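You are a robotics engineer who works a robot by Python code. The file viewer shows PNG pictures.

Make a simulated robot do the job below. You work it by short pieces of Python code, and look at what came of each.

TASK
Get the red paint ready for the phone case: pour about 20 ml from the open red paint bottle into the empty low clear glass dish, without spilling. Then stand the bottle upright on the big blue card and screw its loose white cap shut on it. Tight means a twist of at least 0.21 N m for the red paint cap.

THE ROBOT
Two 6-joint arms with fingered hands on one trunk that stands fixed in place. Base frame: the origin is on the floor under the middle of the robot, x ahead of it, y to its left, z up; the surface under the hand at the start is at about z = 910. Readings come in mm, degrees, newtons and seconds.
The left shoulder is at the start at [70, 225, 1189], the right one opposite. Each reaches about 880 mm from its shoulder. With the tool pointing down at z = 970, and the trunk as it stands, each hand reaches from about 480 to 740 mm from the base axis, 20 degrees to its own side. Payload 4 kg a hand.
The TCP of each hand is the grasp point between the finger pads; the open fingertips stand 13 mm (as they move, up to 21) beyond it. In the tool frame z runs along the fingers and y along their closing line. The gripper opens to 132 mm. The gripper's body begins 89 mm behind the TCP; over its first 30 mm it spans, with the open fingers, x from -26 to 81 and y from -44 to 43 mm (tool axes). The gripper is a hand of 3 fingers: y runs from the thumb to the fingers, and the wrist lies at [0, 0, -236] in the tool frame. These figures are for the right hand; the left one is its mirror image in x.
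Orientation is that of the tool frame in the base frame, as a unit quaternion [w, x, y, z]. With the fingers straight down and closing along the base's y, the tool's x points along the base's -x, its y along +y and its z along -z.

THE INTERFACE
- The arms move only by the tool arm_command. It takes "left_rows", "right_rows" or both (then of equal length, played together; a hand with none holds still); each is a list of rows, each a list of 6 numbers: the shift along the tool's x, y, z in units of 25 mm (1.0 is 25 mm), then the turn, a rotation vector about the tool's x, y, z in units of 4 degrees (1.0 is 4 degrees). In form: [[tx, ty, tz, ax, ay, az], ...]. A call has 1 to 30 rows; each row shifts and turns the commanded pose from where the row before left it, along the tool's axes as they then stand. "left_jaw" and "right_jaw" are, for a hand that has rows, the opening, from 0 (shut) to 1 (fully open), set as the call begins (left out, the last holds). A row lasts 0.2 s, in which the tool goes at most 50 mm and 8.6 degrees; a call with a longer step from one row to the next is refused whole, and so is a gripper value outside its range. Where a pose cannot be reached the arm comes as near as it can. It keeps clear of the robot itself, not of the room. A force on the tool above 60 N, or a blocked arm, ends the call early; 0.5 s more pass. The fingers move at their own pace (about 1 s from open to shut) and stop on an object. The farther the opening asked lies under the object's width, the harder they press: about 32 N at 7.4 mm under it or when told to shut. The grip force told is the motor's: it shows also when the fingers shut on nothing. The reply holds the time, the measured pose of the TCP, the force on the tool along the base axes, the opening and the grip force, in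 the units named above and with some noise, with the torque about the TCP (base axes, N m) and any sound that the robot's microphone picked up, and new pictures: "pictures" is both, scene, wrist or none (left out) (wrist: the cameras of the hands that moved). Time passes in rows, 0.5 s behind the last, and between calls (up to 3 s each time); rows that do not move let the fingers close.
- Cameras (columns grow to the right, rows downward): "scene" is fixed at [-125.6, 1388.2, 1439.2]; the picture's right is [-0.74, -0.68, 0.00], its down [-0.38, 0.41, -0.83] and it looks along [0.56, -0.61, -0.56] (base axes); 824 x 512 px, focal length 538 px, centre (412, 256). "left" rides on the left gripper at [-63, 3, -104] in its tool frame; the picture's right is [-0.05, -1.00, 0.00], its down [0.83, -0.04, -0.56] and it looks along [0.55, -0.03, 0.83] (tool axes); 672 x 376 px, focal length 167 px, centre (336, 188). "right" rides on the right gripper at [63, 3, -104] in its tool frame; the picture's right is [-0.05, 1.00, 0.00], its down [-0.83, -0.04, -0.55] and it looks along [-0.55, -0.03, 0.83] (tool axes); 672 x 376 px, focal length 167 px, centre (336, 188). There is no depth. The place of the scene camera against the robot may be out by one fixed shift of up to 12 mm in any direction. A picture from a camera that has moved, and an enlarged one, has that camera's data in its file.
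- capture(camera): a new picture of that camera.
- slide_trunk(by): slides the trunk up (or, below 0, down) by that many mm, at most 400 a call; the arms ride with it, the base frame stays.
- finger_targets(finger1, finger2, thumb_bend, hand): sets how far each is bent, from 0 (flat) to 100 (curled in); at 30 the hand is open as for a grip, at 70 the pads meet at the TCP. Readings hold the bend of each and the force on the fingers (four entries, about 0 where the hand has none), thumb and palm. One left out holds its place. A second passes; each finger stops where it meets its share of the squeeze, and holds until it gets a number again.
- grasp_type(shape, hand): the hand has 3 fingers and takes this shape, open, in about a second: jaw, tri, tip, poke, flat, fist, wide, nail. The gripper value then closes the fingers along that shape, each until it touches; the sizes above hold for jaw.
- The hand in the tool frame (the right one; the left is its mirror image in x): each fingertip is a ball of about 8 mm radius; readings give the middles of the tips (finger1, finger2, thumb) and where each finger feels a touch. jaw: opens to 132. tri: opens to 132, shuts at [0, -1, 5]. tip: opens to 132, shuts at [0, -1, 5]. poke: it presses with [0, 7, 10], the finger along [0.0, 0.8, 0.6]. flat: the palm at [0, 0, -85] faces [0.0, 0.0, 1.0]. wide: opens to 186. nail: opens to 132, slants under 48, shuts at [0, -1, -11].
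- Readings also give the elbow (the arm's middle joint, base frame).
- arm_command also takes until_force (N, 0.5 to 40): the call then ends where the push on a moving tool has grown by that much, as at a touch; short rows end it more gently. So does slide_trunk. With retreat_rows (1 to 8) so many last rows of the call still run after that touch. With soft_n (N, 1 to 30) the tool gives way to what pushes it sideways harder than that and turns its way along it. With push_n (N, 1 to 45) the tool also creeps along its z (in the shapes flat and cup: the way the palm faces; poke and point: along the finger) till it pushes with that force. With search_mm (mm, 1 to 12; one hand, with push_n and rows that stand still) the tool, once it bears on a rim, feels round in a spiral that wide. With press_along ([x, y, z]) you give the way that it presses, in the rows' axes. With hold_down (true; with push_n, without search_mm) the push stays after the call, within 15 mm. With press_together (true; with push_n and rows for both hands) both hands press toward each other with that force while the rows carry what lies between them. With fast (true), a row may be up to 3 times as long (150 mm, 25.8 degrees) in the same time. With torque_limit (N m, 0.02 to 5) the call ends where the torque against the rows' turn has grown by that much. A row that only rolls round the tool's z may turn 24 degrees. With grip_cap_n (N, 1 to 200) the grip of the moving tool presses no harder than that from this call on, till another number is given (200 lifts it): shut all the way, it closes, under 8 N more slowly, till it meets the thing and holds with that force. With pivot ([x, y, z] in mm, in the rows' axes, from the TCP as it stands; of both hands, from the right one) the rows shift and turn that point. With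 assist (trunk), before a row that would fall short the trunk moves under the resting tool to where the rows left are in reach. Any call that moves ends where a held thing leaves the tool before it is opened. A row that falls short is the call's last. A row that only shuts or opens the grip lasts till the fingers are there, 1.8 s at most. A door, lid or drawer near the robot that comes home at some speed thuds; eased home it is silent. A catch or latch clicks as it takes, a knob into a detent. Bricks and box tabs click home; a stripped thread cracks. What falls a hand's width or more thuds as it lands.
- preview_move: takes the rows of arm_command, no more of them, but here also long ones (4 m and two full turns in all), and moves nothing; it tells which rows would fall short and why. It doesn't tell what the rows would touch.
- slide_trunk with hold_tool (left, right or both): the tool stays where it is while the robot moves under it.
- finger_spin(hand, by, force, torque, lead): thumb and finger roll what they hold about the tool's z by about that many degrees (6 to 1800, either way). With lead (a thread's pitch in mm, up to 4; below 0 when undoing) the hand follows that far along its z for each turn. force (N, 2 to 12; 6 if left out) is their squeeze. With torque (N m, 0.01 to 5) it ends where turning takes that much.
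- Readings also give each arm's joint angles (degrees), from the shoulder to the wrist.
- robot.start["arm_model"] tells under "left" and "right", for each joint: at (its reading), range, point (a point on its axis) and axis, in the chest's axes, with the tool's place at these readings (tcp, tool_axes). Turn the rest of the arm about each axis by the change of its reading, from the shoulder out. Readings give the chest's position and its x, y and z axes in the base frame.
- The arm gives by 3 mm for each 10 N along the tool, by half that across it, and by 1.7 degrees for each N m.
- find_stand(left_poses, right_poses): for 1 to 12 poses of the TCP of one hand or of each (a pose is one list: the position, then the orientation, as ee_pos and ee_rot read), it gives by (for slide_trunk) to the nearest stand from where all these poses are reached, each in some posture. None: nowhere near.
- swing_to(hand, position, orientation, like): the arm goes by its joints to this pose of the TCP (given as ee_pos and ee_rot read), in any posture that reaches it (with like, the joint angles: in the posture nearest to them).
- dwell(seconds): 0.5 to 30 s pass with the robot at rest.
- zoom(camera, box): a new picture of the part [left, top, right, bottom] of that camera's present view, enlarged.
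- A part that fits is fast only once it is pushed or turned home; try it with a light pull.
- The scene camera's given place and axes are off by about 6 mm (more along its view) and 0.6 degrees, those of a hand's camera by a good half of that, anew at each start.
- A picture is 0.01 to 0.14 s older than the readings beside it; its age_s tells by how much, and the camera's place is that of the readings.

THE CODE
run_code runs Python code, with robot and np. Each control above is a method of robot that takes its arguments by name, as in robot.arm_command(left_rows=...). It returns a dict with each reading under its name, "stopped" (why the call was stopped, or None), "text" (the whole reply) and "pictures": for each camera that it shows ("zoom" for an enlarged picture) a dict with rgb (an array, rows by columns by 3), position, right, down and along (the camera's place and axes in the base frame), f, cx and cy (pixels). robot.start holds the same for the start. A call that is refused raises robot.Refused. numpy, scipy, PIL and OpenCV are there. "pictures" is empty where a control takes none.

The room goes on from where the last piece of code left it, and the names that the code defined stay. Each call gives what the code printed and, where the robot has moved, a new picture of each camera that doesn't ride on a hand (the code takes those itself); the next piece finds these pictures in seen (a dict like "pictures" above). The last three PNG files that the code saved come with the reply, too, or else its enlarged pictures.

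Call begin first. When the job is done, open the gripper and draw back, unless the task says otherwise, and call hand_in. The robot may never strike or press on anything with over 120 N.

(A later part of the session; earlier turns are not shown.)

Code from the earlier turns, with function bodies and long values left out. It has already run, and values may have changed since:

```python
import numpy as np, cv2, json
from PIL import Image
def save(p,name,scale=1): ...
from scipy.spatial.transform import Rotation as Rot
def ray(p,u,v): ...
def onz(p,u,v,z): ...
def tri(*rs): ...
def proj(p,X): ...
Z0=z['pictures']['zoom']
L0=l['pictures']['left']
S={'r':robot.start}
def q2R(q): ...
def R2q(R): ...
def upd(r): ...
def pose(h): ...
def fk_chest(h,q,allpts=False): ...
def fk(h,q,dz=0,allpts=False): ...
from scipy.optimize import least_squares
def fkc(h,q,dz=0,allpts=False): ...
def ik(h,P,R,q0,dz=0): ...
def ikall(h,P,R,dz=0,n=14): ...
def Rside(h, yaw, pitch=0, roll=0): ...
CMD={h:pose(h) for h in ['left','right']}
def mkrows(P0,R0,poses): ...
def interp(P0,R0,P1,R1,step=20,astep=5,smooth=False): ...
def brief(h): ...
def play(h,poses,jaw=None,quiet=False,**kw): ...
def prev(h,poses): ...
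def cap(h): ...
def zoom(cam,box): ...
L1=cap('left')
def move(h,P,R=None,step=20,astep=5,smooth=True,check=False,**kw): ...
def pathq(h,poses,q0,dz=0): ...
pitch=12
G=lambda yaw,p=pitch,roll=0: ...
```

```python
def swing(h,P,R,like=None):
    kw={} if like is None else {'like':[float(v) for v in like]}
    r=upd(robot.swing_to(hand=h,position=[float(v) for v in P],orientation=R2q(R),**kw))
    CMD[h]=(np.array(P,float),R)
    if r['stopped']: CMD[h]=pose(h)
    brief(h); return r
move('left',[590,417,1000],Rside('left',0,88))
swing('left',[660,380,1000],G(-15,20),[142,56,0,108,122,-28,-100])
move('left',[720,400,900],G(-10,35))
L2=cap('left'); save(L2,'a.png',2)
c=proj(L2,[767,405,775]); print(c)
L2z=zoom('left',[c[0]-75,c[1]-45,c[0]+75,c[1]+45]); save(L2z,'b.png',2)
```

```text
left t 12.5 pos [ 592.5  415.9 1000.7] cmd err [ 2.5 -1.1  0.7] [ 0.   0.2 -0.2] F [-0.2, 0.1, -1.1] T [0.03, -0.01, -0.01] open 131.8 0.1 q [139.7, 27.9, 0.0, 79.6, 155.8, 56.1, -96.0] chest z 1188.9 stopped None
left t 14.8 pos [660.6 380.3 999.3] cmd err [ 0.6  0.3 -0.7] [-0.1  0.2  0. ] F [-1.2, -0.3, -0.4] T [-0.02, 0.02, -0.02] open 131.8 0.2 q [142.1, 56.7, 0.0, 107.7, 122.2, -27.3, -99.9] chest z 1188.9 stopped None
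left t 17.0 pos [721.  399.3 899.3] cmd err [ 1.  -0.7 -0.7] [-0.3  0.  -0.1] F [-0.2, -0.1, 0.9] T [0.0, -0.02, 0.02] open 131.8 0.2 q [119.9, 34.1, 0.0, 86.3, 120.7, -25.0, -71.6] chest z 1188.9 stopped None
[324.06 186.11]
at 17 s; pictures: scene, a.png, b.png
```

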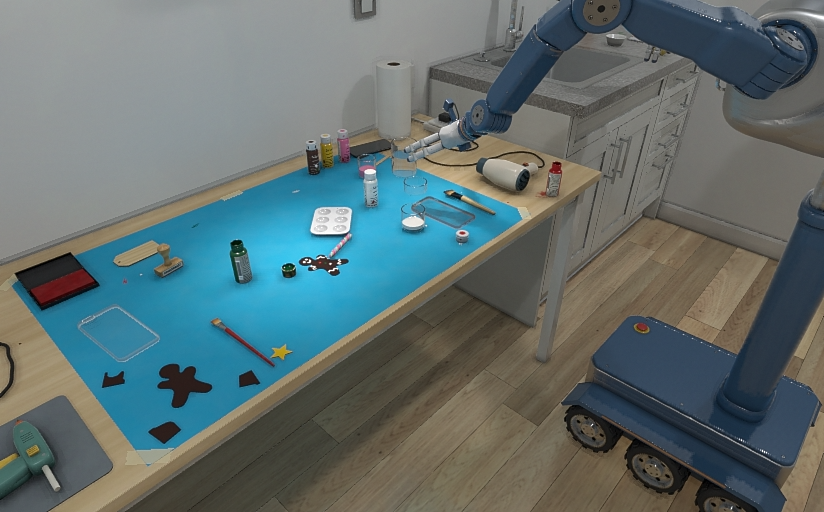

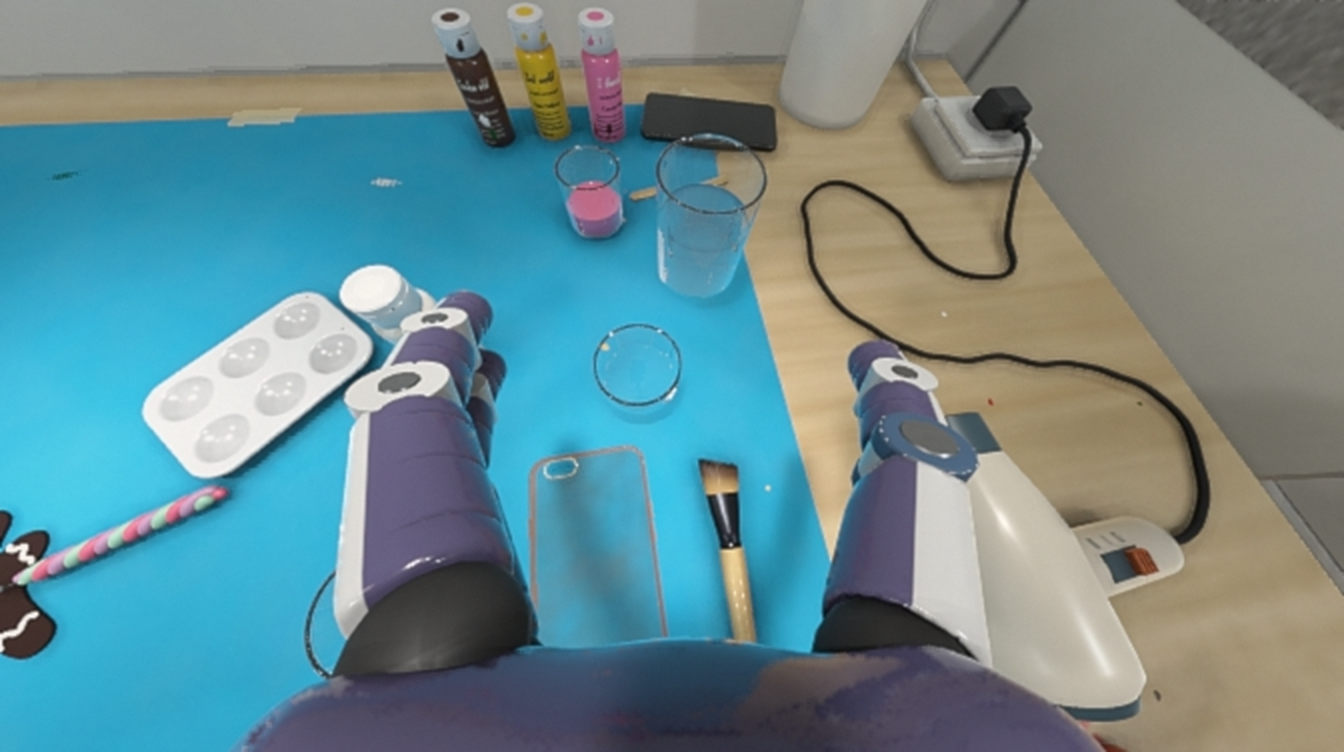

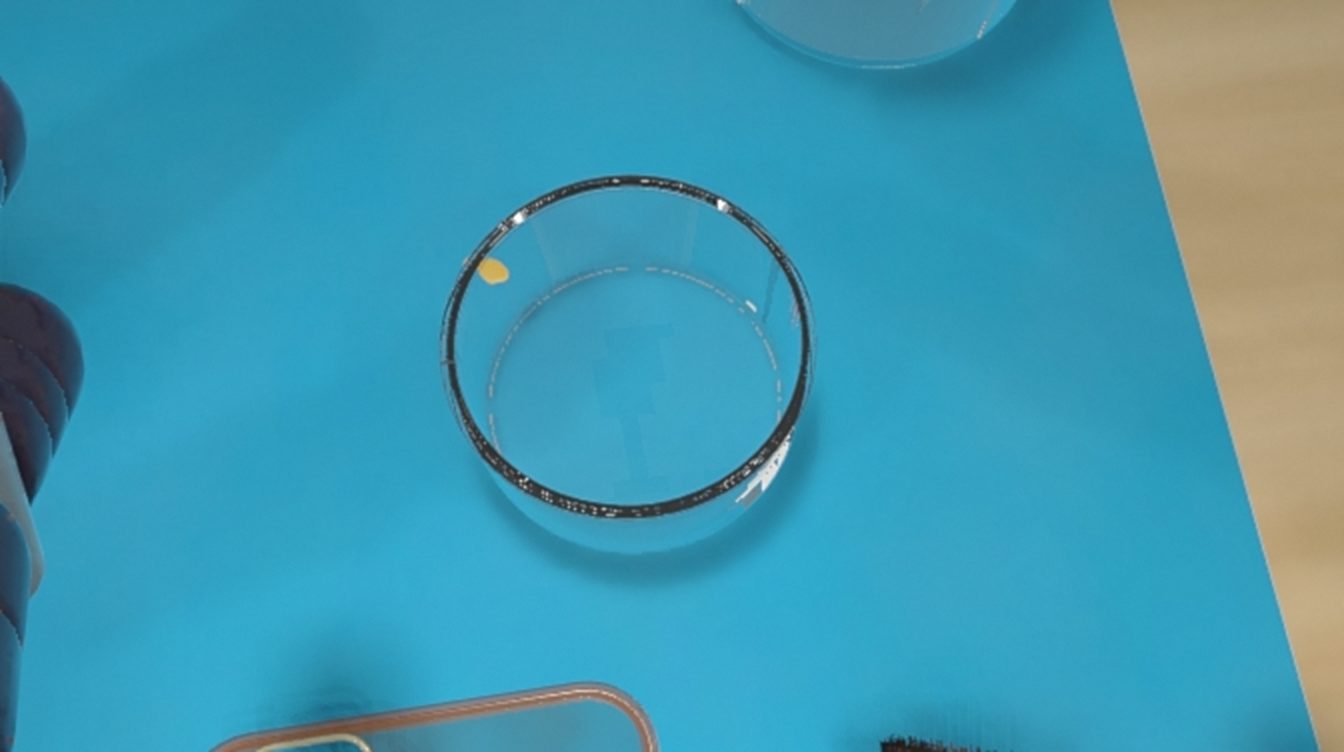

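```python
def zoomat(cam,X,w=120,ref=None):
    p=ref if ref is not None else cap(cam)
    c=proj(p,X); H,W=p['rgb'].shape[:2]; hh=w*H/W
    x0=int(np.clip(c[0]-w/2,0,W-w)); y0=int(np.clip(c[1]-hh/2,0,H-hh-1))
    return zoom(cam,[x0,y0,x0+w,y0+round(hh)])
move('left',[700,400,835],G(-15,12))
L3=cap('left'); L3z=zoomat('left',[768,408,775],112,L3); save(L3z,'a.png',2)
move('left',[700,370,870],G(-15,12),jaw=0.27)
move('left',[700,370,870],G(-15,12,-90))
move('left',[700,370,840],G(-15,12,-90))
L4=cap('left'); save(L4,'b.png',2); L4z=zoomat('left',[768,408,775],150,L4); save(L4z,'c.png',2)
```

```text
left t 18.9 pos [700.3 399.1 833.9] cmd err [ 0.3 -0.9 -1.1] [-0.1  0.1 -0.2] F [-0.3, 0.2, 0.5] T [-0.02, -0.01, -0.01] open 131.8 0.0 q [94.9, 33.0, 0.0, 75.1, 127.2, -64.8, -76.5] chest z 1188.9 stopped None
left t 20.2 pos [699.  369.6 868.4] cmd err [-1.  -0.4 -1.6] [ 0.   0.3 -0.1] F [0.6, 0.0, -0.4] T [0.01, -0.01, 0.02] open 70.4 0.0 q [103.0, 32.7, 0.0, 85.1, 129.3, -63.1, -82.3] chest z 1188.9 stopped None
left t 26.7 pos [700.2 369.6 870.6] cmd err [ 0.2 -0.4  0.6] [ 0.  -0.2 -0. ] F [0.4, -0.3, 0.4] T [-0.01, -0.01, 0.01] open 34.7 0.1 q [103.2, 32.6, 0.0, 85.1, 129.6, -63.2, 7.5] chest z 1188.9 stopped None
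left t 27.8 pos [700.5 368.5 839.5] cmd err [ 0.5 -1.5 -0.5] [-0.1 -0.2 -0.1] F [0.1, -0.4, 0.3] T [-0.04, 0.02, 0.03] open 34.7 0.0 q [97.1, 30.2, 0.0, 80.2, 131.5, -65.6, 9.4] chest z 1188.9 stopped None
at 28 s; pictures: scene, a.png, b.png, c.png
```

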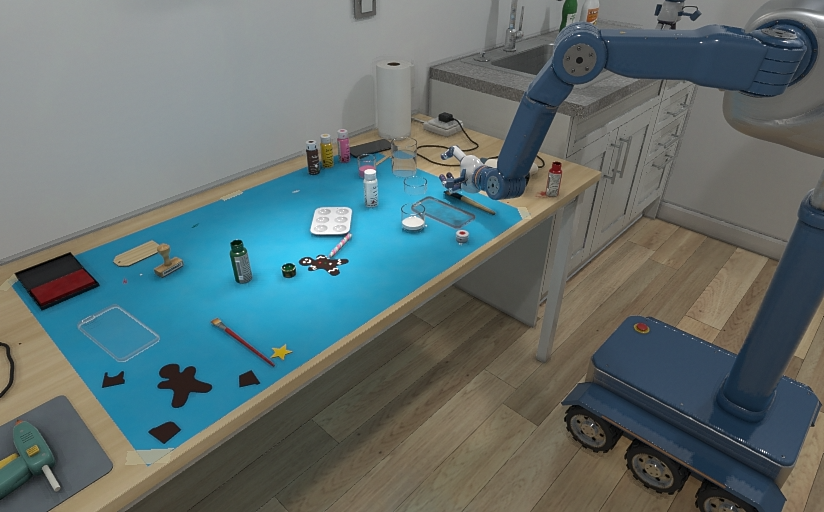

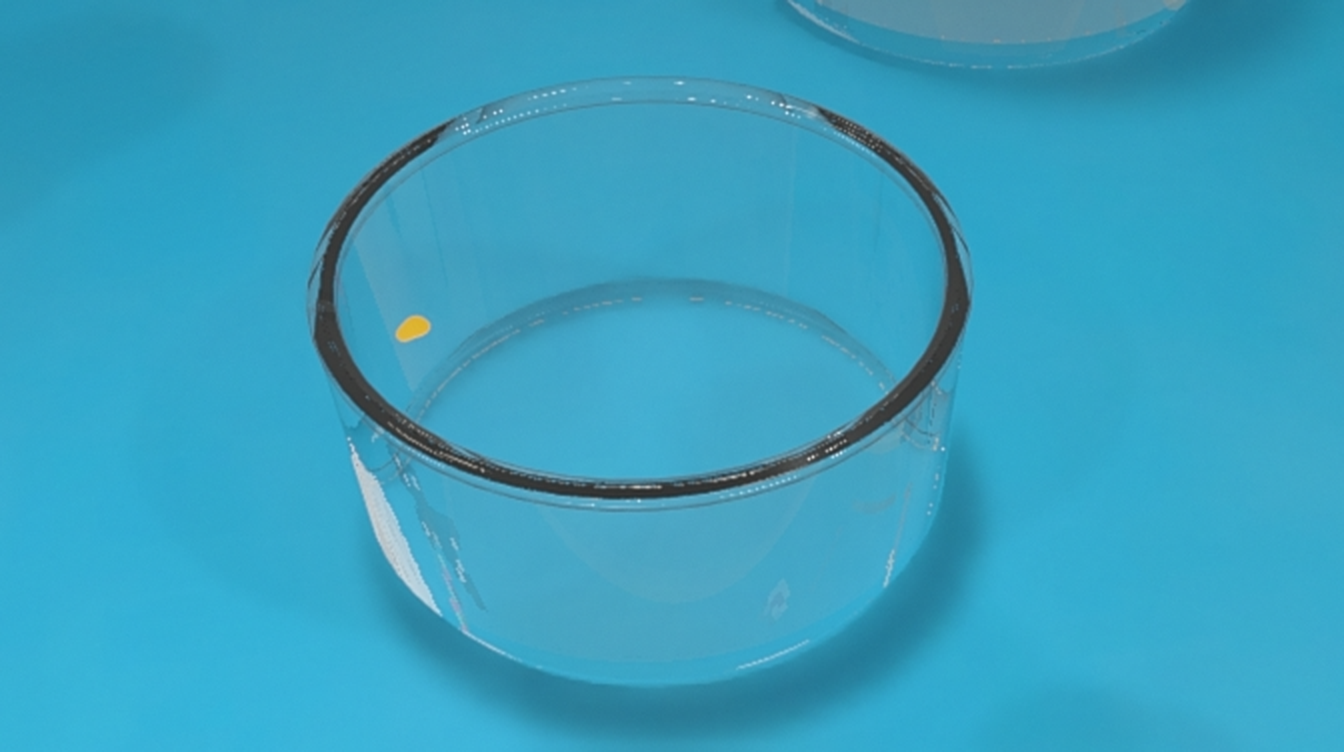

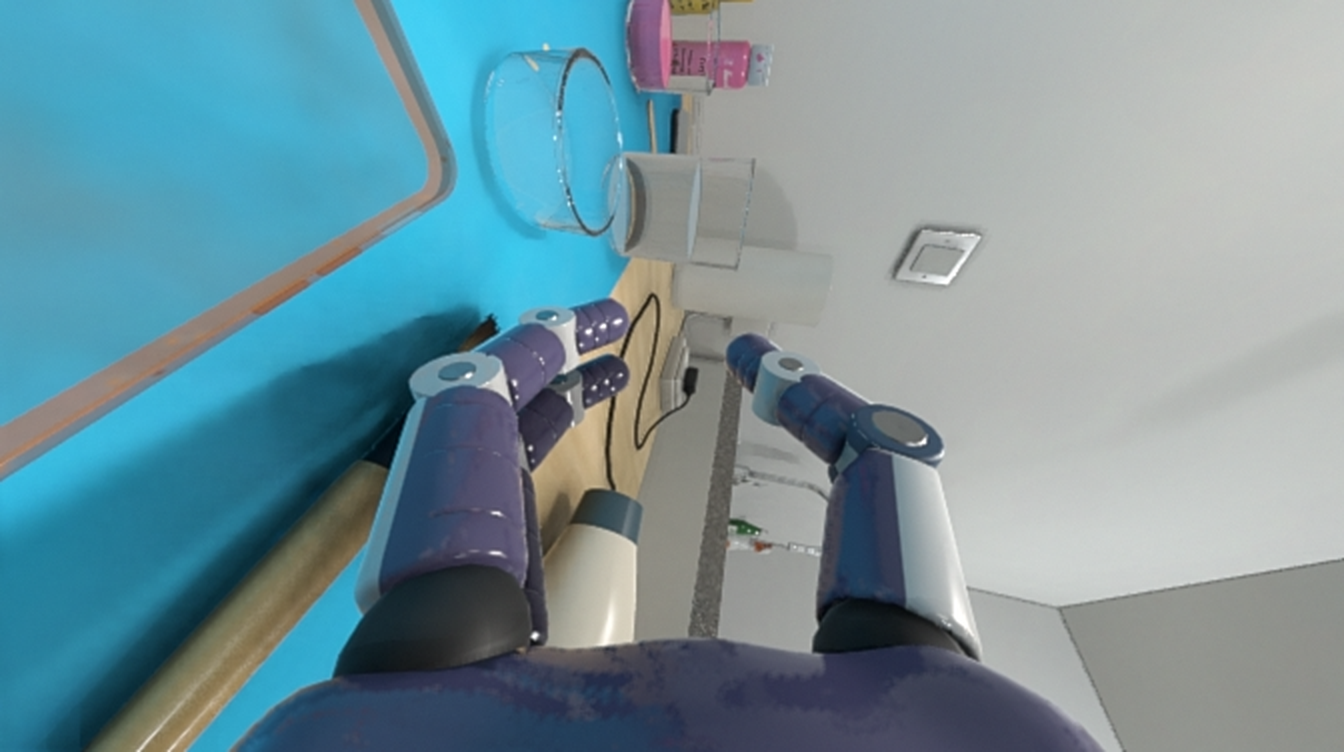

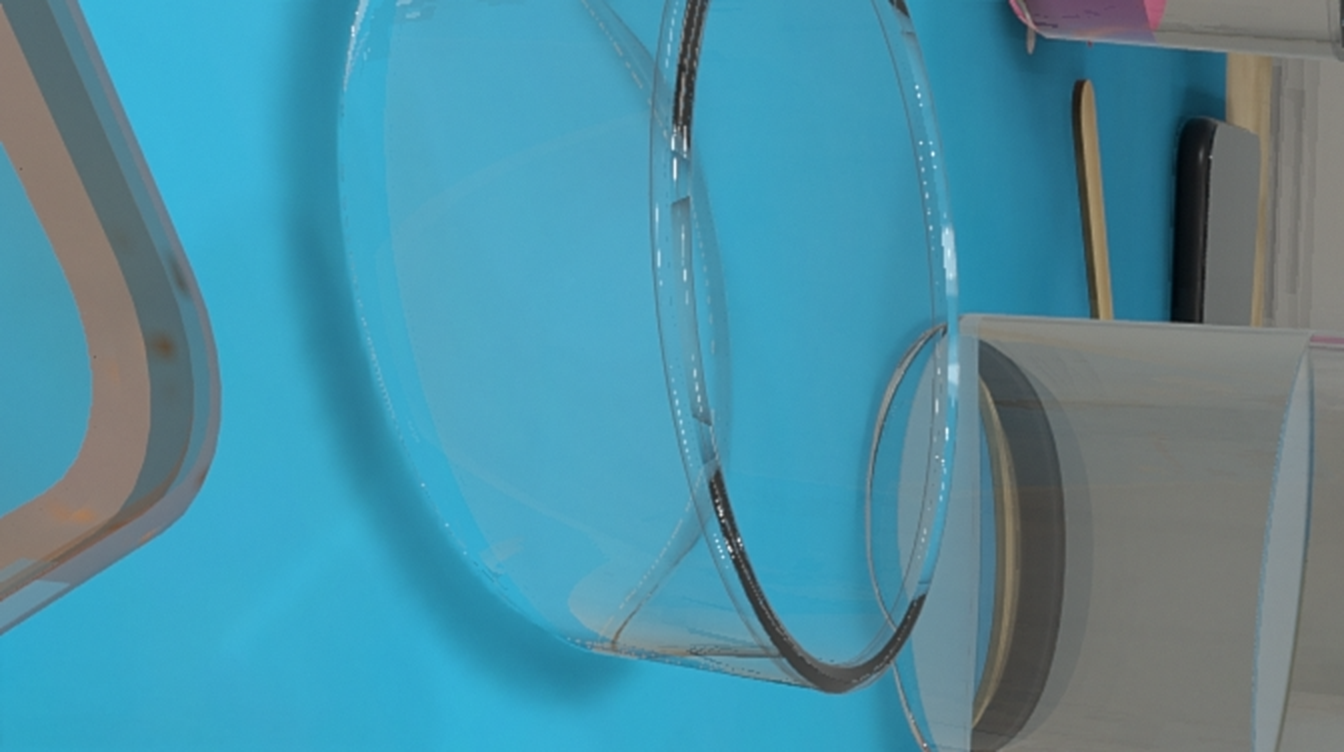

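```python
def circ(c,r,z,n=180):
    a=np.linspace(0,2*np.pi,n+1); return np.c_[c[0]+r*np.cos(a),c[1]+r*np.sin(a),np.full(n+1,z)]
def projs(p,X):
    d=np.array(X,float)-p['position']; zz=d@p['along']
    return np.c_[p['cx']+p['f']*(d@p['right'])/zz,p['cy']+p['f']*(d@p['down'])/zz]
def cres(p,pts,c,r,z,s=2):
    # radial residual (mm) of pixels on the plane z
    return [np.linalg.norm(onz(p,u/s,v/s,z)[:2]-np.array(c[:2]))-r for u,v in pts]
def draw(p,curves,name,s=2,rot=0):
    im=cv2.resize(p['rgb'].astype(np.uint8),None,fx=s,fy=s,interpolation=cv2.INTER_CUBIC).copy()
    for C,col in curves:
        uv=projs(p,C)*s
        for a in uv[::2]: cv2.circle(im,(int(round(a[0])),int(round(a[1]))),1,col,-1)
    if rot: im=np.rot90(im,rot)
    Image.fromarray(im).save(name)
O2=[(440,360),(817,330),(630,175),(625,519),(490,225),(770,230)]
O3=[(307,295),(973,275),(650,76),(640,505),(440,122),(850,118)]
O4=[(657,200),(706,530),(958,330),(845,692),(925,60)]
for nm,p,pts in [('2',L2z,O2),('3',L3z,O3),('4',L4z,O4)]:
    for zr in [788,792,796]:
        s=least_squares(lambda x:cres(p,pts,x,x[2],zr),[768,408,32]); print(nm,zr,s.x,np.abs(s.fun).max().round(2))
s=least_squares(lambda x:np.r_[cres(L2z,O2,x,x[2],x[3]),cres(L3z,O3,x,x[2],x[3]),cres(L4z,O4,x,x[2],x[3])],[768,408,32,792]);print(s.x,s.fun)
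print('yellow',tri(ray(L2z,493/2,271/2),ray(L3z,413/2,328/2)), tri(ray(L2z,493/2,271/2),ray(L3z,413/2,328/2),ray(L4,531/2,63/2)))
print('white spot',tri(ray(L1,787/2,213/2),ray(L2,768/2,488/2)),'red',tri(ray(L1,1067/2,173/2),ray(L2,990/2,401/2)))
```

```text
2 788 [769.98 411.97  32.5 ] 0.55
2 792 [768.22 411.98  31.91] 0.54
2 796 [766.47 411.98  31.33] 0.53
3 788 [770.88 410.47  32.66] 0.31
3 792 [766.03 410.96  31.64] 0.3
3 796 [761.18 411.44  30.62] 0.29
4 788 [779.7  411.55  35.44] 0.75
4 792 [770.55 414.1   33.43] 0.71
4 796 [761.4  416.65  31.43] 0.67
[766.47 412.22  31.73 793.39] [-0.49  0.3   0.72 -1.21  1.23  0.83 -1.87  1.04 -2.31  1.71 -2.6  -0.87
  1.13  0.35  1.39 -2.33  2.99]
yellow (array([800.29, 435.97, 758.79]), [1.0287548481427602, 1.0287548481427153]) (array([803.43, 436.77, 754.23]), [0.9271421705410838, 2.0787083052725444, 1.2188076017991867])
white spot (array([672.76, 335.21, 776.64]), [0.12707834972155413, 0.1270783497215229]) red (array([711.08, 131.26, 761.83]), [1.3782502799743448, 1.378250279974441])
at 28 s; pictures: none, as the robot has not moved
```

```python
FE={'yel':np.array([800,436,759.]),'wh1':onz(L1,787/2,213/2,759),'wh2':onz(L1,538/2,261/2,759),'red1':np.array([548,288,759.]),'red2':onz(L1,1067/2,173/2,759),'cap':np.array([521.5,518,780.])}
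print(FE)
VIEWS=[]
def collect():
    r=upd(robot.dwell(seconds=0.6)); P,R=pose('left')
    p=cap('left'); d={'P':P,'R':R,'full':p,'z':{}}
    for k,X in FE.items():
        c=proj(p,X)
        if (X-p['position'])@p['along']>30 and 15<c[0]<657 and 12<c[1]<310:
            d['z'][k]=zoomat('left',X,112,p)
    VIEWS.append(d); print(list(d['z']))
collect()
for P,R in [([700,370,900],G(-15,30,-90)),([680,400,880],G(-15,35,-45)),([720,400,880],G(-10,35,0)),([660,400,900],G(-10,35,50)),([620,380,860],G(-15,30,0)),([560,400,830],G(-15,20,0)),([560,330,860],G(-30,20,-60))]:
    try:
        move('left',P,R,astep=7,step=30,quiet=True); collect()
    except RuntimeError as e: print(e)
tiles=[]
for v in VIEWS:
    row=[]
    for k,X in FE.items():
        if k in v['z']:
            p=v['z'][k]; c=proj(p,X).round().astype(int)
            im=np.pad(p['rgb'].astype(np.uint8),((80,80),(80,80),(0,0)))
            row.append(im[c[1]+80-60:c[1]+80+60,c[0]+80-75:c[0]+80+75])
        else: row.append(np.zeros((120,150,3),np.uint8))
    tiles.append(np.hstack(row))
Image.fromarray(np.vstack(tiles)).save('a.png')
```

```text
{'yel': array([800., 436., 759.]), 'wh1': array([672.54, 329.72, 759.  ]), 'wh2': array([625.96, 528.49, 759.  ]), 'red1': array([548., 288., 759.]), 'red2': array([710.15, 127.8 , 759.  ]), 'cap': array([521.5, 518. , 780. ])}
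['yel', 'wh1', 'red2']
['yel', 'wh1', 'red1', 'red2']
['yel', 'wh1', 'wh2', 'red2']
['yel', 'wh1', 'red2']
['yel', 'wh1', 'wh2', 'red1']
['yel', 'wh1', 'wh2', 'red1', 'red2']
['yel', 'wh1', 'wh2', 'red1', 'red2', 'cap']
['wh1', 'red1', 'red2']
at 48 s; pictures: scene, a.png
```

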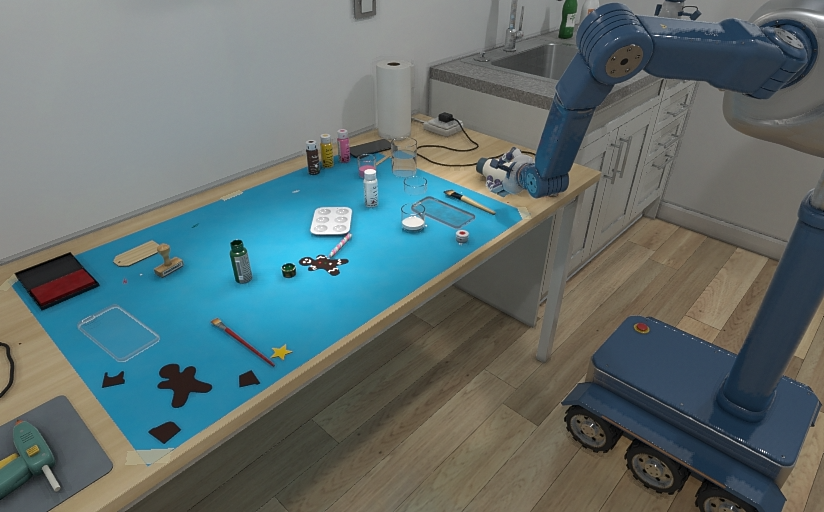

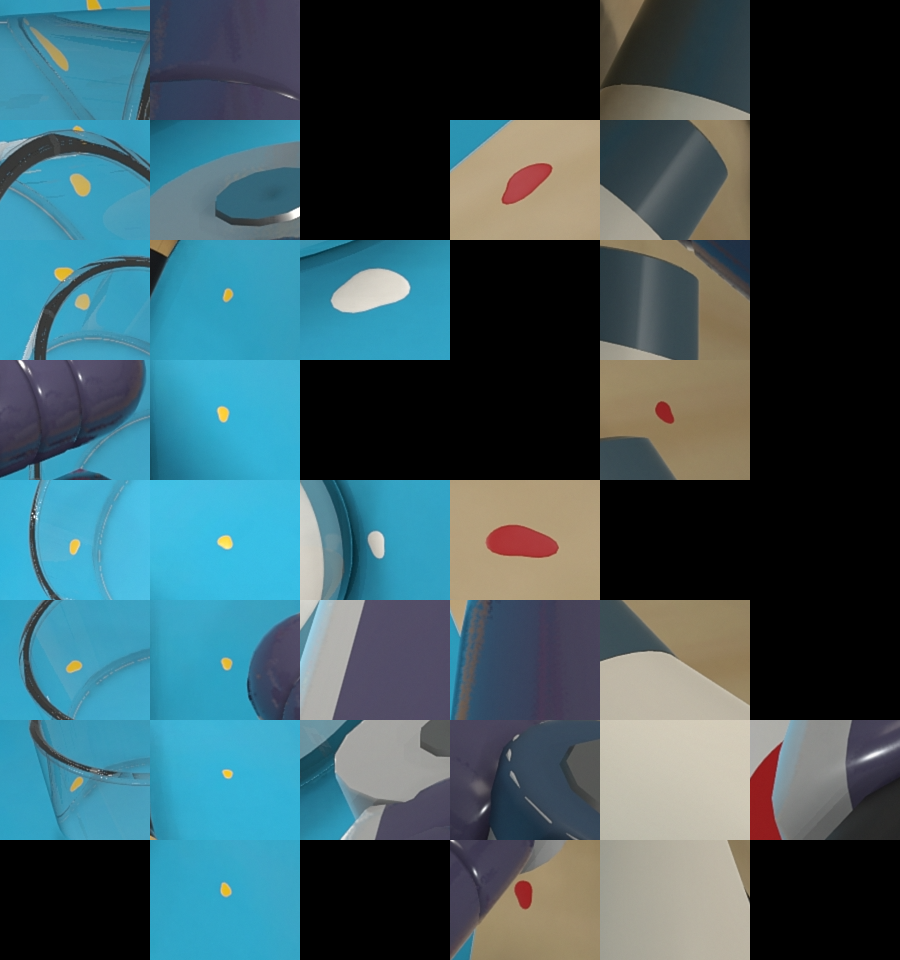

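```python
keys=list(FE)
obs=[]  # (pic, toolP, toolR, key, u, v)
def cen(p,u,v,kind,rad=50):
    im=p['rgb'].astype(float)
    R_,G_,B_=im[...,0],im[...,1],im[...,2]
    m={'y':(R_>B_+30)&(G_>140),'r':(R_>G_+70),'w':(R_>170)&(G_>170)}[kind].astype(np.uint8)
    n,lab,st,ce=cv2.connectedComponentsWithStats(m)
    d=[np.hypot(*(ce[i]-[u,v])) if st[i,4]>15 else 1e9 for i in range(1,n)]
    i=int(np.argmin(d)); return ce[i+1]+0.5,d[i]
for vi,k,tx,ty,kind in [(2,'wh1',228,295,'y'),(3,'wh1',223,413,'y'),(4,'wh1',225,542,'y'),(5,'wh1',227,663,'y'),(6,'wh1',228,773,'y'),(7,'wh1',226,889,'y'),(1,'red1',526,183,'r'),(4,'red1',521,541,'r'),(7,'red1',524,893,'r'),(2,'wh2',370,290,'w'),(4,'wh2',377,544,'w'),(3,'red2',665,412,'r'),(2,'yel',63,273,'y')]:
    v=VIEWS[vi];p=v['z'][k];c=proj(p,FE[k]).round()
    u0=c[0]+tx-150*keys.index(k)-75; v0=c[1]+ty-120*vi-60
    uv,d=cen(p,u0,v0,kind); obs.append((p,k,uv,1.0))
for p,k,u,v in [(L1,'wh1',787,213),(L1,'wh2',538,261),(L1,'red1',802,360),(L1,'red2',1067,173),(L0,'red1',942,29),(L2,'wh1',768,488),(L2,'red2',990,401),(L1,'cap',554,383),(L0,'cap',581,59)]:
    obs.append((p,k,np.array([u/2,v/2]),0.6))
def corr(p,x):
    # x: shift (cam axes, mm) and rotation (cam axes, rad)
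    A=np.c_[p['right'],p['down'],p['along']]
    A2=A@Rot.from_rotvec(x[3:6]).as_matrix()
    q=dict(p); q['position']=np.array(p['position'])+A@x[:3]; q['right'],q['down'],q['along']=A2.T
    return q
ks=['wh1','wh2','red1','red2','cap','yel']
def res(x):
    out=[]
    for p,k,uv,w in obs:
        i=ks.index(k); X=np.array([x[8+2*i],x[9+2*i],x[6] if k!='cap' else x[7]])
        q=corr(p,np.r_[x[:3],x[3:6]/100]); o,d=ray(q,*uv)
        e=np.cross(X-o,d); out+=list(e*w/0.5)
    out+=list(x[:3]/2.5)+list(x[3:6]/0.5)
    return np.array(out)
x0=np.r_[np.zeros(6),759,780,np.concatenate([FE[k][:2] for k in ks])]
s=least_squares(res,x0); print(s.x[:8]); print(s.x[8:].reshape(-1,2)); print((np.linalg.norm(s.fun[:-6].reshape(-1,3),axis=1)*0.5).round(2))
print(np.sqrt(np.diag(np.linalg.inv(s.jac.T@s.jac)))[:8])
CAL=np.r_[s.x[:3],s.x[3:6]/100]
cl=lambda p:corr(p,CAL)
s=least_squares(lambda x:np.r_[cres(cl(L2z),O2,x,x[2],x[3]),cres(cl(L3z),O3,x,x[2],x[3]),cres(cl(L4z),O4,x,x[2],x[3])],[768,408,32,792]);print(s.x,s.fun)
```

```text
[ -2.51   0.45  -0.11  -0.03   0.51  -0.19 759.34 779.11]
[[672.73 330.92]
 [625.43 529.45]
 [548.1  289.07]
 [711.98 129.19]
 [520.97 520.14]
 [802.38 441.61]]
[0.3  0.88 0.09 1.53 1.04 0.49 0.84 0.29 0.91 0.64 0.52 0.37 0.   0.22
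 0.22 0.31 0.74 0.19 0.17 0.36 0.51 0.51]
[0.64 0.49 0.47 0.23 0.21 0.12 0.48 2.05]
[767.38 413.11  32.19 791.06] [-0.22 -0.3   0.15 -0.98  1.05  0.13 -1.42  0.23 -1.14  0.44 -1.37 -0.38
  0.88  1.03  1.25 -0.81  1.45]
at 48 s; pictures: none, as the robot has not moved
```

```python
DC=np.array([767.4,413.1])
I2=[(456,360),(802,335),(630,188),(625,505)]
I3=[(337,290),(943,280),(650,101),(640,480)]
for nm,p,O,I in [('2',cl(L2z),O2,I2),('3',cl(L3z),O3,I3)]:
    for zr in [790,791,792]:
        a=least_squares(lambda x:cres(p,O,x,x[2],zr),[768,408,32]).x; b=least_squares(lambda x:cres(p,I,x,x[2],zr),[768,408,32]).x
        print(nm,zr,a,b)
# floor ring
F2=[(490,390),(779,380),(610,269),(660,269),(540,298),(740,303)]
F3=[(637,299),(697,298),(520,325),(800,323),(432,397),(880,380)]
for zf in [759,761,763,765]:
    print(zf,least_squares(lambda x:cres(cl(L2z),F2,x,x[2],zf),[768,408,32]).x,least_squares(lambda x:cres(cl(L3z),F3,x,x[2],zf),[768,408,32]).x)
c3=least_squares(lambda x:cres(cl(L3z),O3,x,x[2],791),[768,408,32]).x
draw(cl(L3z),[(circ(c3,c3[2],791),(255,0,0)),(circ(c3,c3[2]-0.7,759.3),(255,255,0)),(circ(c3,29,763),(0,255,0))],'a.png')
move('left',[560,250,930],G(-35,25),jaw=1.0)
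move('left',[525,130,915],G(-40,30))
L5=cap('left'); save(L5,'b.png',2); L5z=zoomat('left',[486,160,848],112,L5); save(L5z,'c.png',2); print(L5['position'])
```

```text
2 790 [768.64 413.3   32.16] [768.28 413.14  29.44]
2 791 [768.2  413.3   32.01] [767.84 413.15  29.3 ]
2 792 [767.76 413.31  31.87] [767.4  413.15  29.17]
3 790 [767.85 412.29  32.  ] [766.94 412.51  28.58]
3 791 [766.64 412.42  31.75] [765.74 412.64  28.35]
3 792 [765.43 412.55  31.49] [764.54 412.77  28.12]
759 [769.79 413.13  27.91] [771.71 411.88  27.93]
761 [769.01 413.14  27.69] [769.73 412.1   27.57]
763 [768.24 413.16  27.46] [767.74 412.31  27.22]
765 [767.46 413.17  27.24] [765.75 412.53  26.86]
left t 52.2 pos [558.2 249.6 930.2] cmd err [-1.8 -0.4  0.2] [-0.2  0.4 -0.3] F [0.5, 0.8, -0.6] T [-0.01, 0.0, -0.01] open 131.1 0.1 q [134.9, 55.5, 0.0, 122.1, 110.4, -31.8, -105.5] chest z 1188.9 stopped None
left t 54.7 pos [524.2 129.2 915.2] cmd err [-0.8 -0.8  0.2] [-0.1 -0.  -0.2] F [0.5, 0.3, 0.1] T [-0.01, 0.02, 0.0] open 131.1 0.1 q [127.6, 15.5, 0.0, 131.4, 134.2, -56.8, -102.2] chest z 1188.9 stopped None
[ 482.7  170.5 1021.7]
at 55 s; pictures: scene, a.png, b.png, c.png
```

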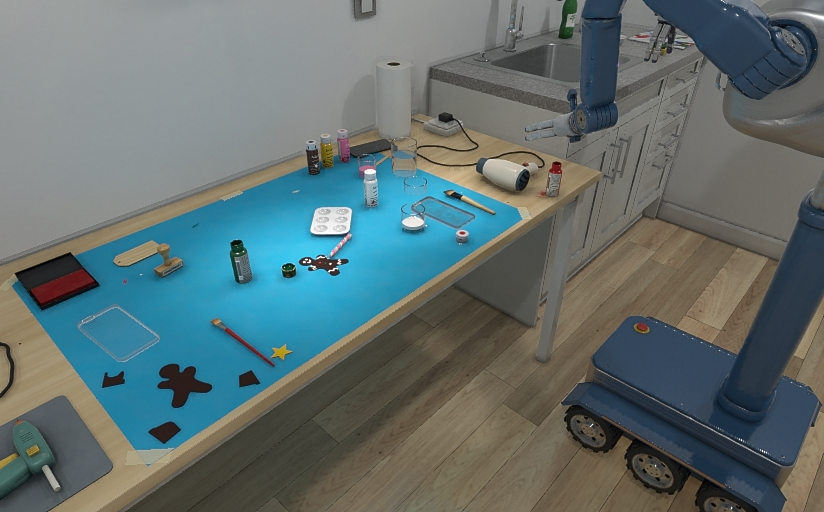

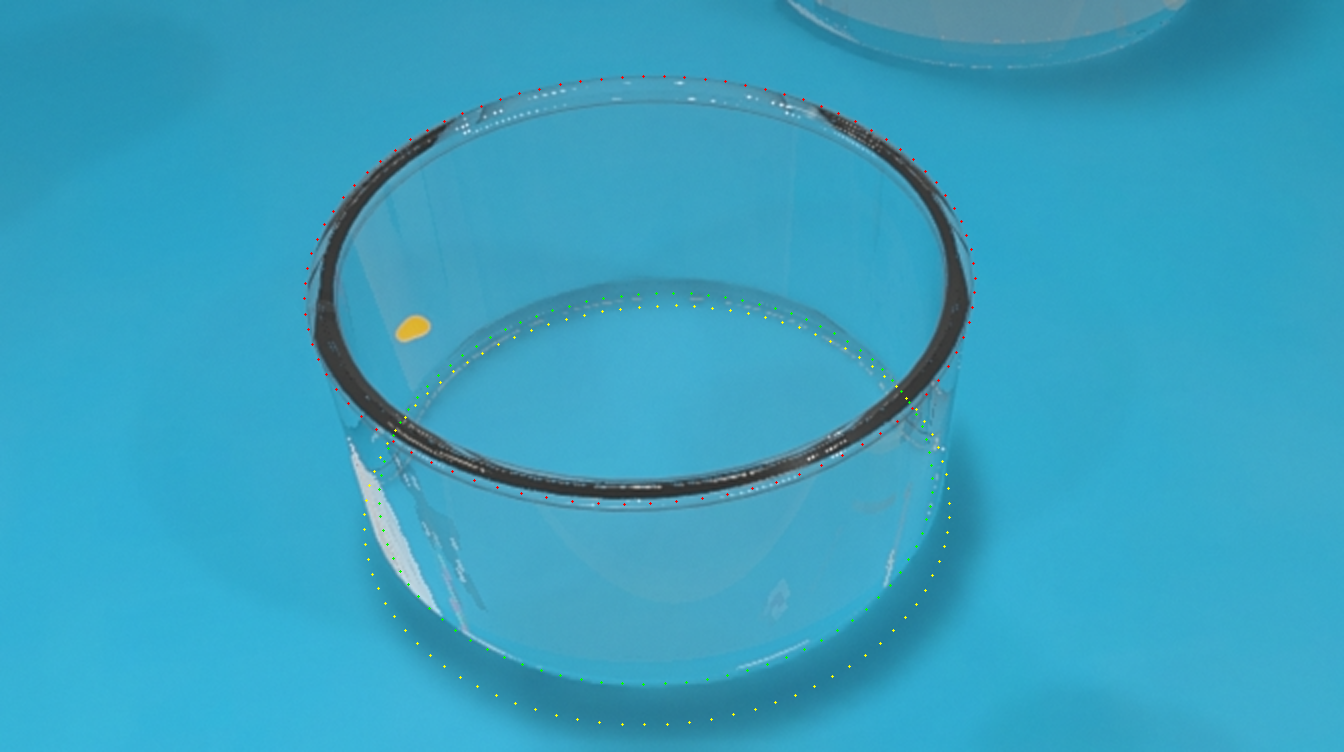

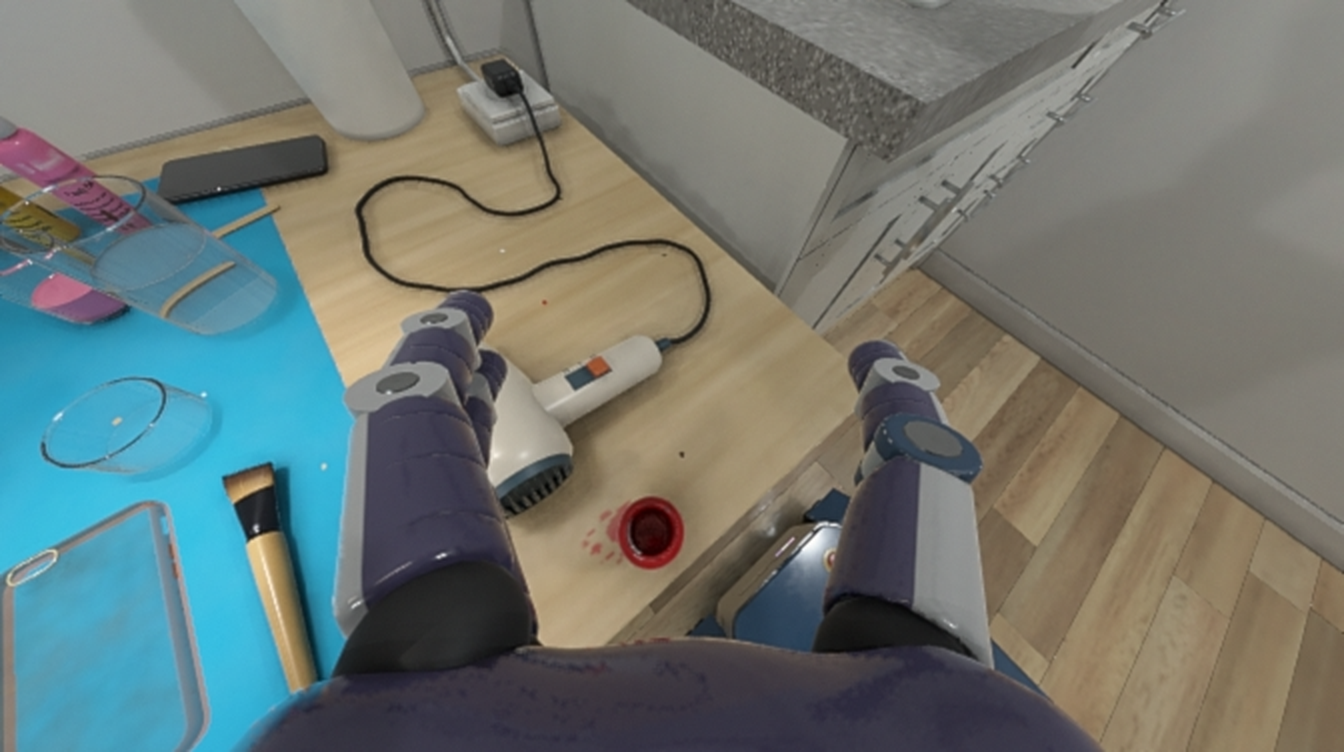

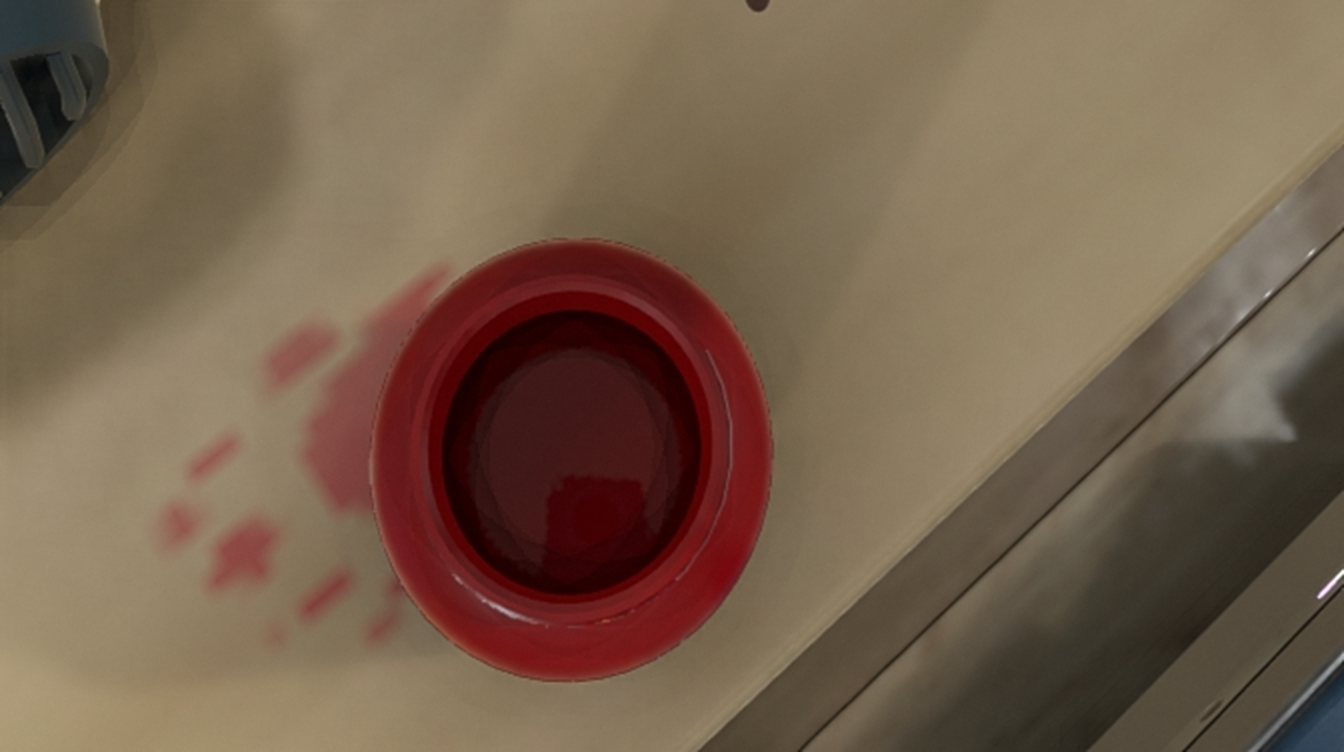

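```python
DC=np.array([768.7,412.8]); DZ=789.5
p=cl(L5z)
M5=[(428,450),(712,455),(575,293),(570,604)]  # inner edge of mouth
B5=[(371,460),(773,455),(575,238),(570,681)]
for zr in [844,847,850]:
    print(zr,least_squares(lambda x:cres(p,M5,x,x[2],zr),[486,160,12]).x)
print(least_squares(lambda x:cres(p,B5,x,x[2],824),[486,160,12]).x)
move('left',[440,200,900],G(-40,12),jaw=0.47)
move('left',[432,206,815],G(-40,12))
L6=cap('left'); save(L6,'a.png',2); L6z=zoomat('left',[486,161,812],224,L6); save(L6z,'b.png',2)
```

```text
844 [488.05 170.8   11.41]
847 [487.98 170.83  11.22]
850 [487.91 170.87  11.03]
[488.   170.71  17.97]
left t 56.9 pos [439.2 200.1 900.4] cmd err [-0.8  0.1  0.4] [-0.2 -0.3  0. ] F [0.3, -0.2, 0.6] T [0.0, -0.01, 0.0] open 60.9 0.0 q [115.6, 66.1, 0.0, 131.3, 95.5, -53.7, -121.3] chest z 1188.9 stopped None
left t 58.7 pos [432.4 205.4 815.6] cmd err [ 0.4 -0.6  0.6] [-0.1 -0.   0.2] F [0.3, 0.1, -0.1] T [-0.01, -0.01, 0.04] open 61.2 0.0 q [91.9, 39.2, 0.0, 117.2, 105.2, -83.8, -116.3] chest z 1188.9 stopped None
at 59 s; pictures: scene, a.png, b.png
```

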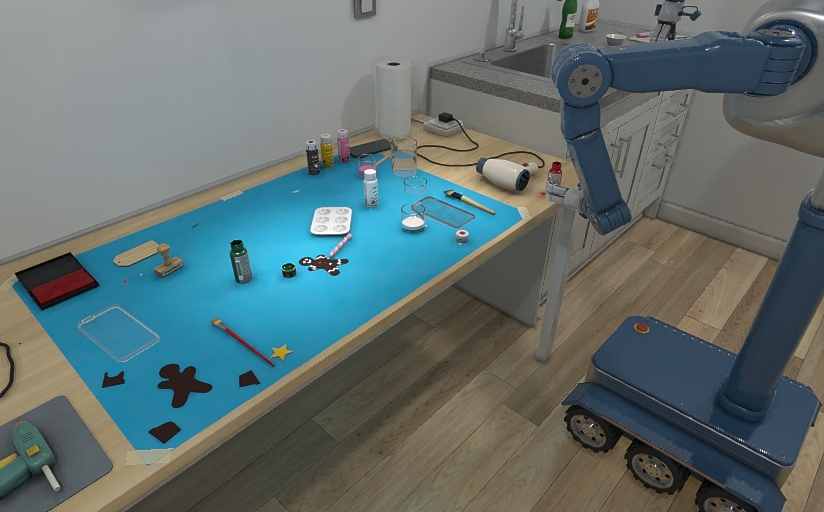

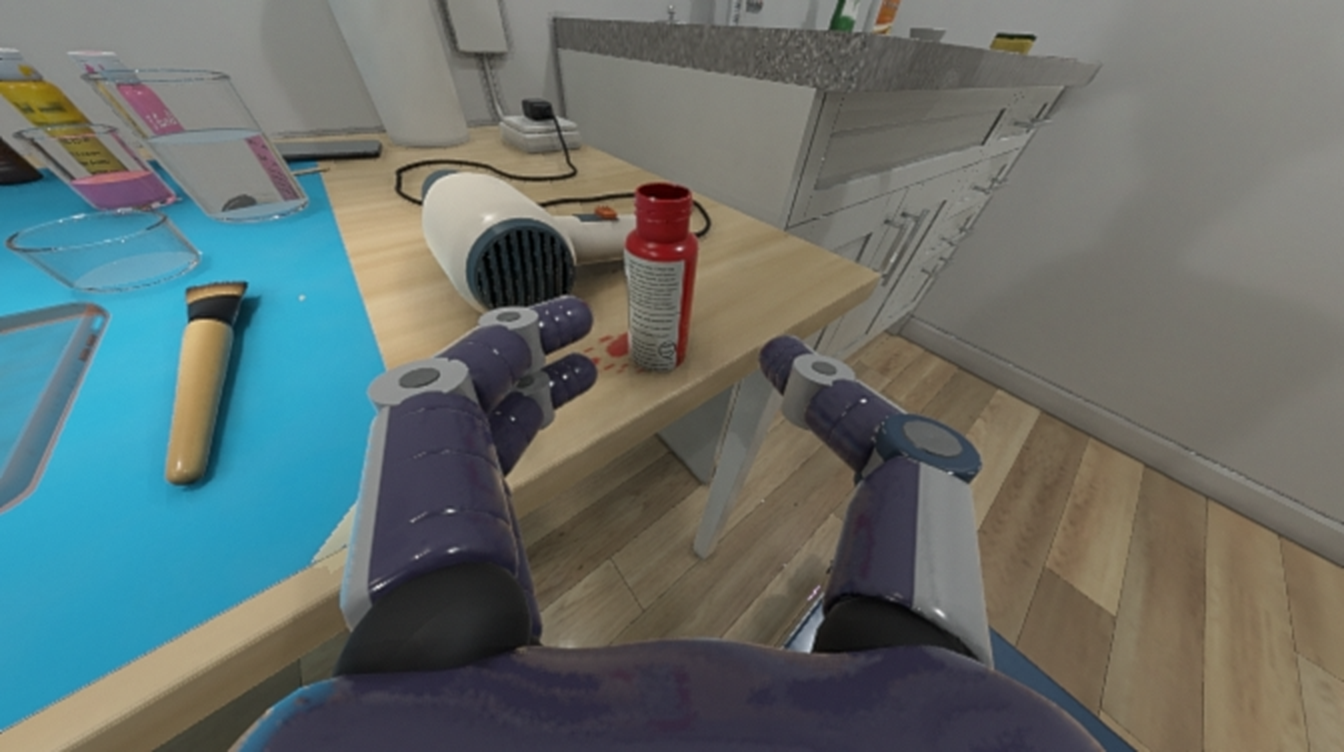

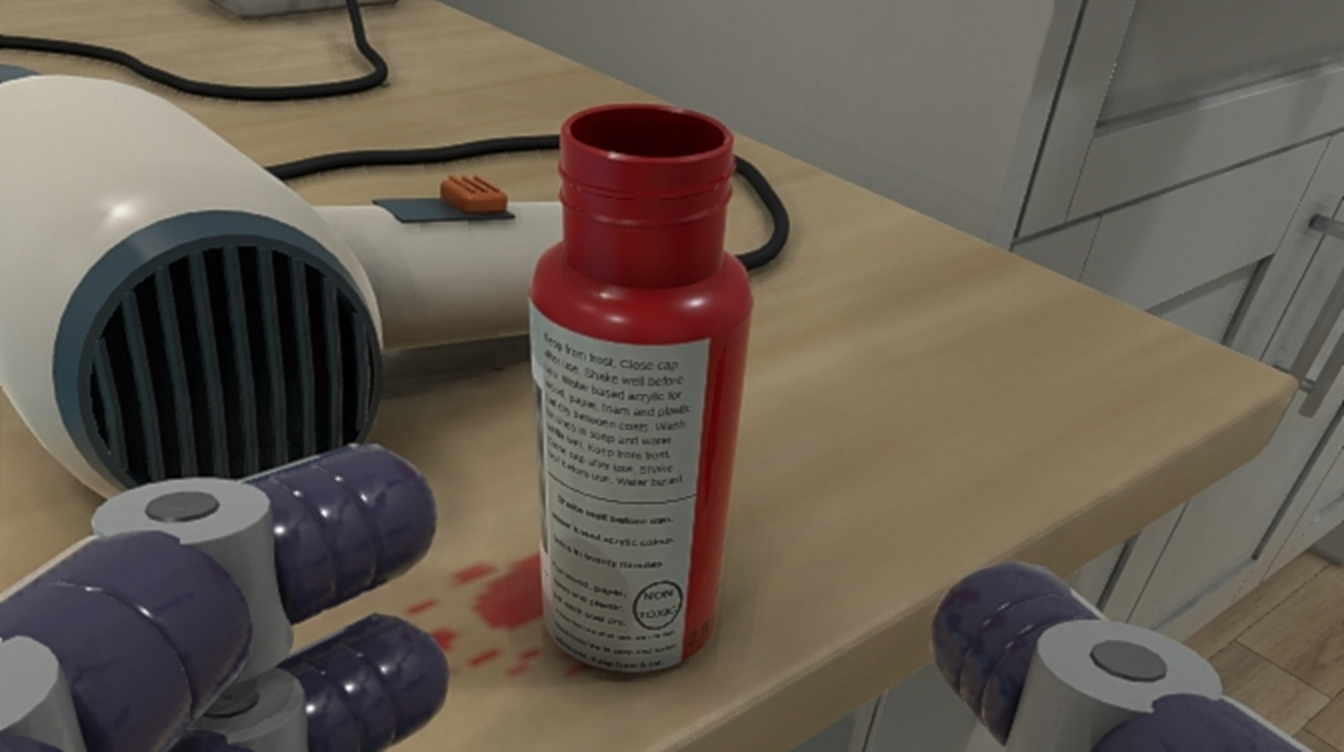

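```python
p6=cl(L6z)
MO6=[(560,133),(734,136),(647,103),(647,162)]
MI6=[(570,131),(725,133),(647,107),(647,157)]
s=least_squares(lambda x:np.r_[cres(p6,MI6,x,x[2],x[3]),cres(cl(L5z),M5,x,x[2],x[3])],[488,170,11,848]);print(s.x,s.fun)
BC=s.x[:2]; BT=s.x[3]
print(least_squares(lambda x:cres(p6,MO6,x,x[2],BT),[486,160,12]).x)
draw(p6,[(circ(BC,12.3,BT),(255,255,0)),(circ(BC,17.5,759),(0,255,0)),(circ(BC,17.5,BT-25),(0,255,0)),(circ(BC,12.3,BT-19),(0,255,255))],'a.png')
print(S['r']['left_fingertips'])
# baseline weight with the empty hand
for i in range(2):
    d=upd(robot.dwell(seconds=30)); print(d['left_mean force'],d['right_mean force'],d['left_wrist_torque'])
```

```text
[487.52 170.44  10.88 851.81] [-0.44  0.71 -0.27 -0.12  0.62 -0.51  0.    0.01]
[487.22 170.14  12.47]
[[-12.1, 37.7, 5.9], [11.4, 37.6, 5.2], [-0.1, -39.5, 3.6]]
[0.08, -0.01, 0.03] [-0.01, 0.02, -0.07] [0.03, 0.04, 0.0]
[0.02, 0.02, -0.01] [0.04, -0.04, -0.01] [0.02, 0.0, 0.01]
at 119 s; pictures: scene, a.png
```

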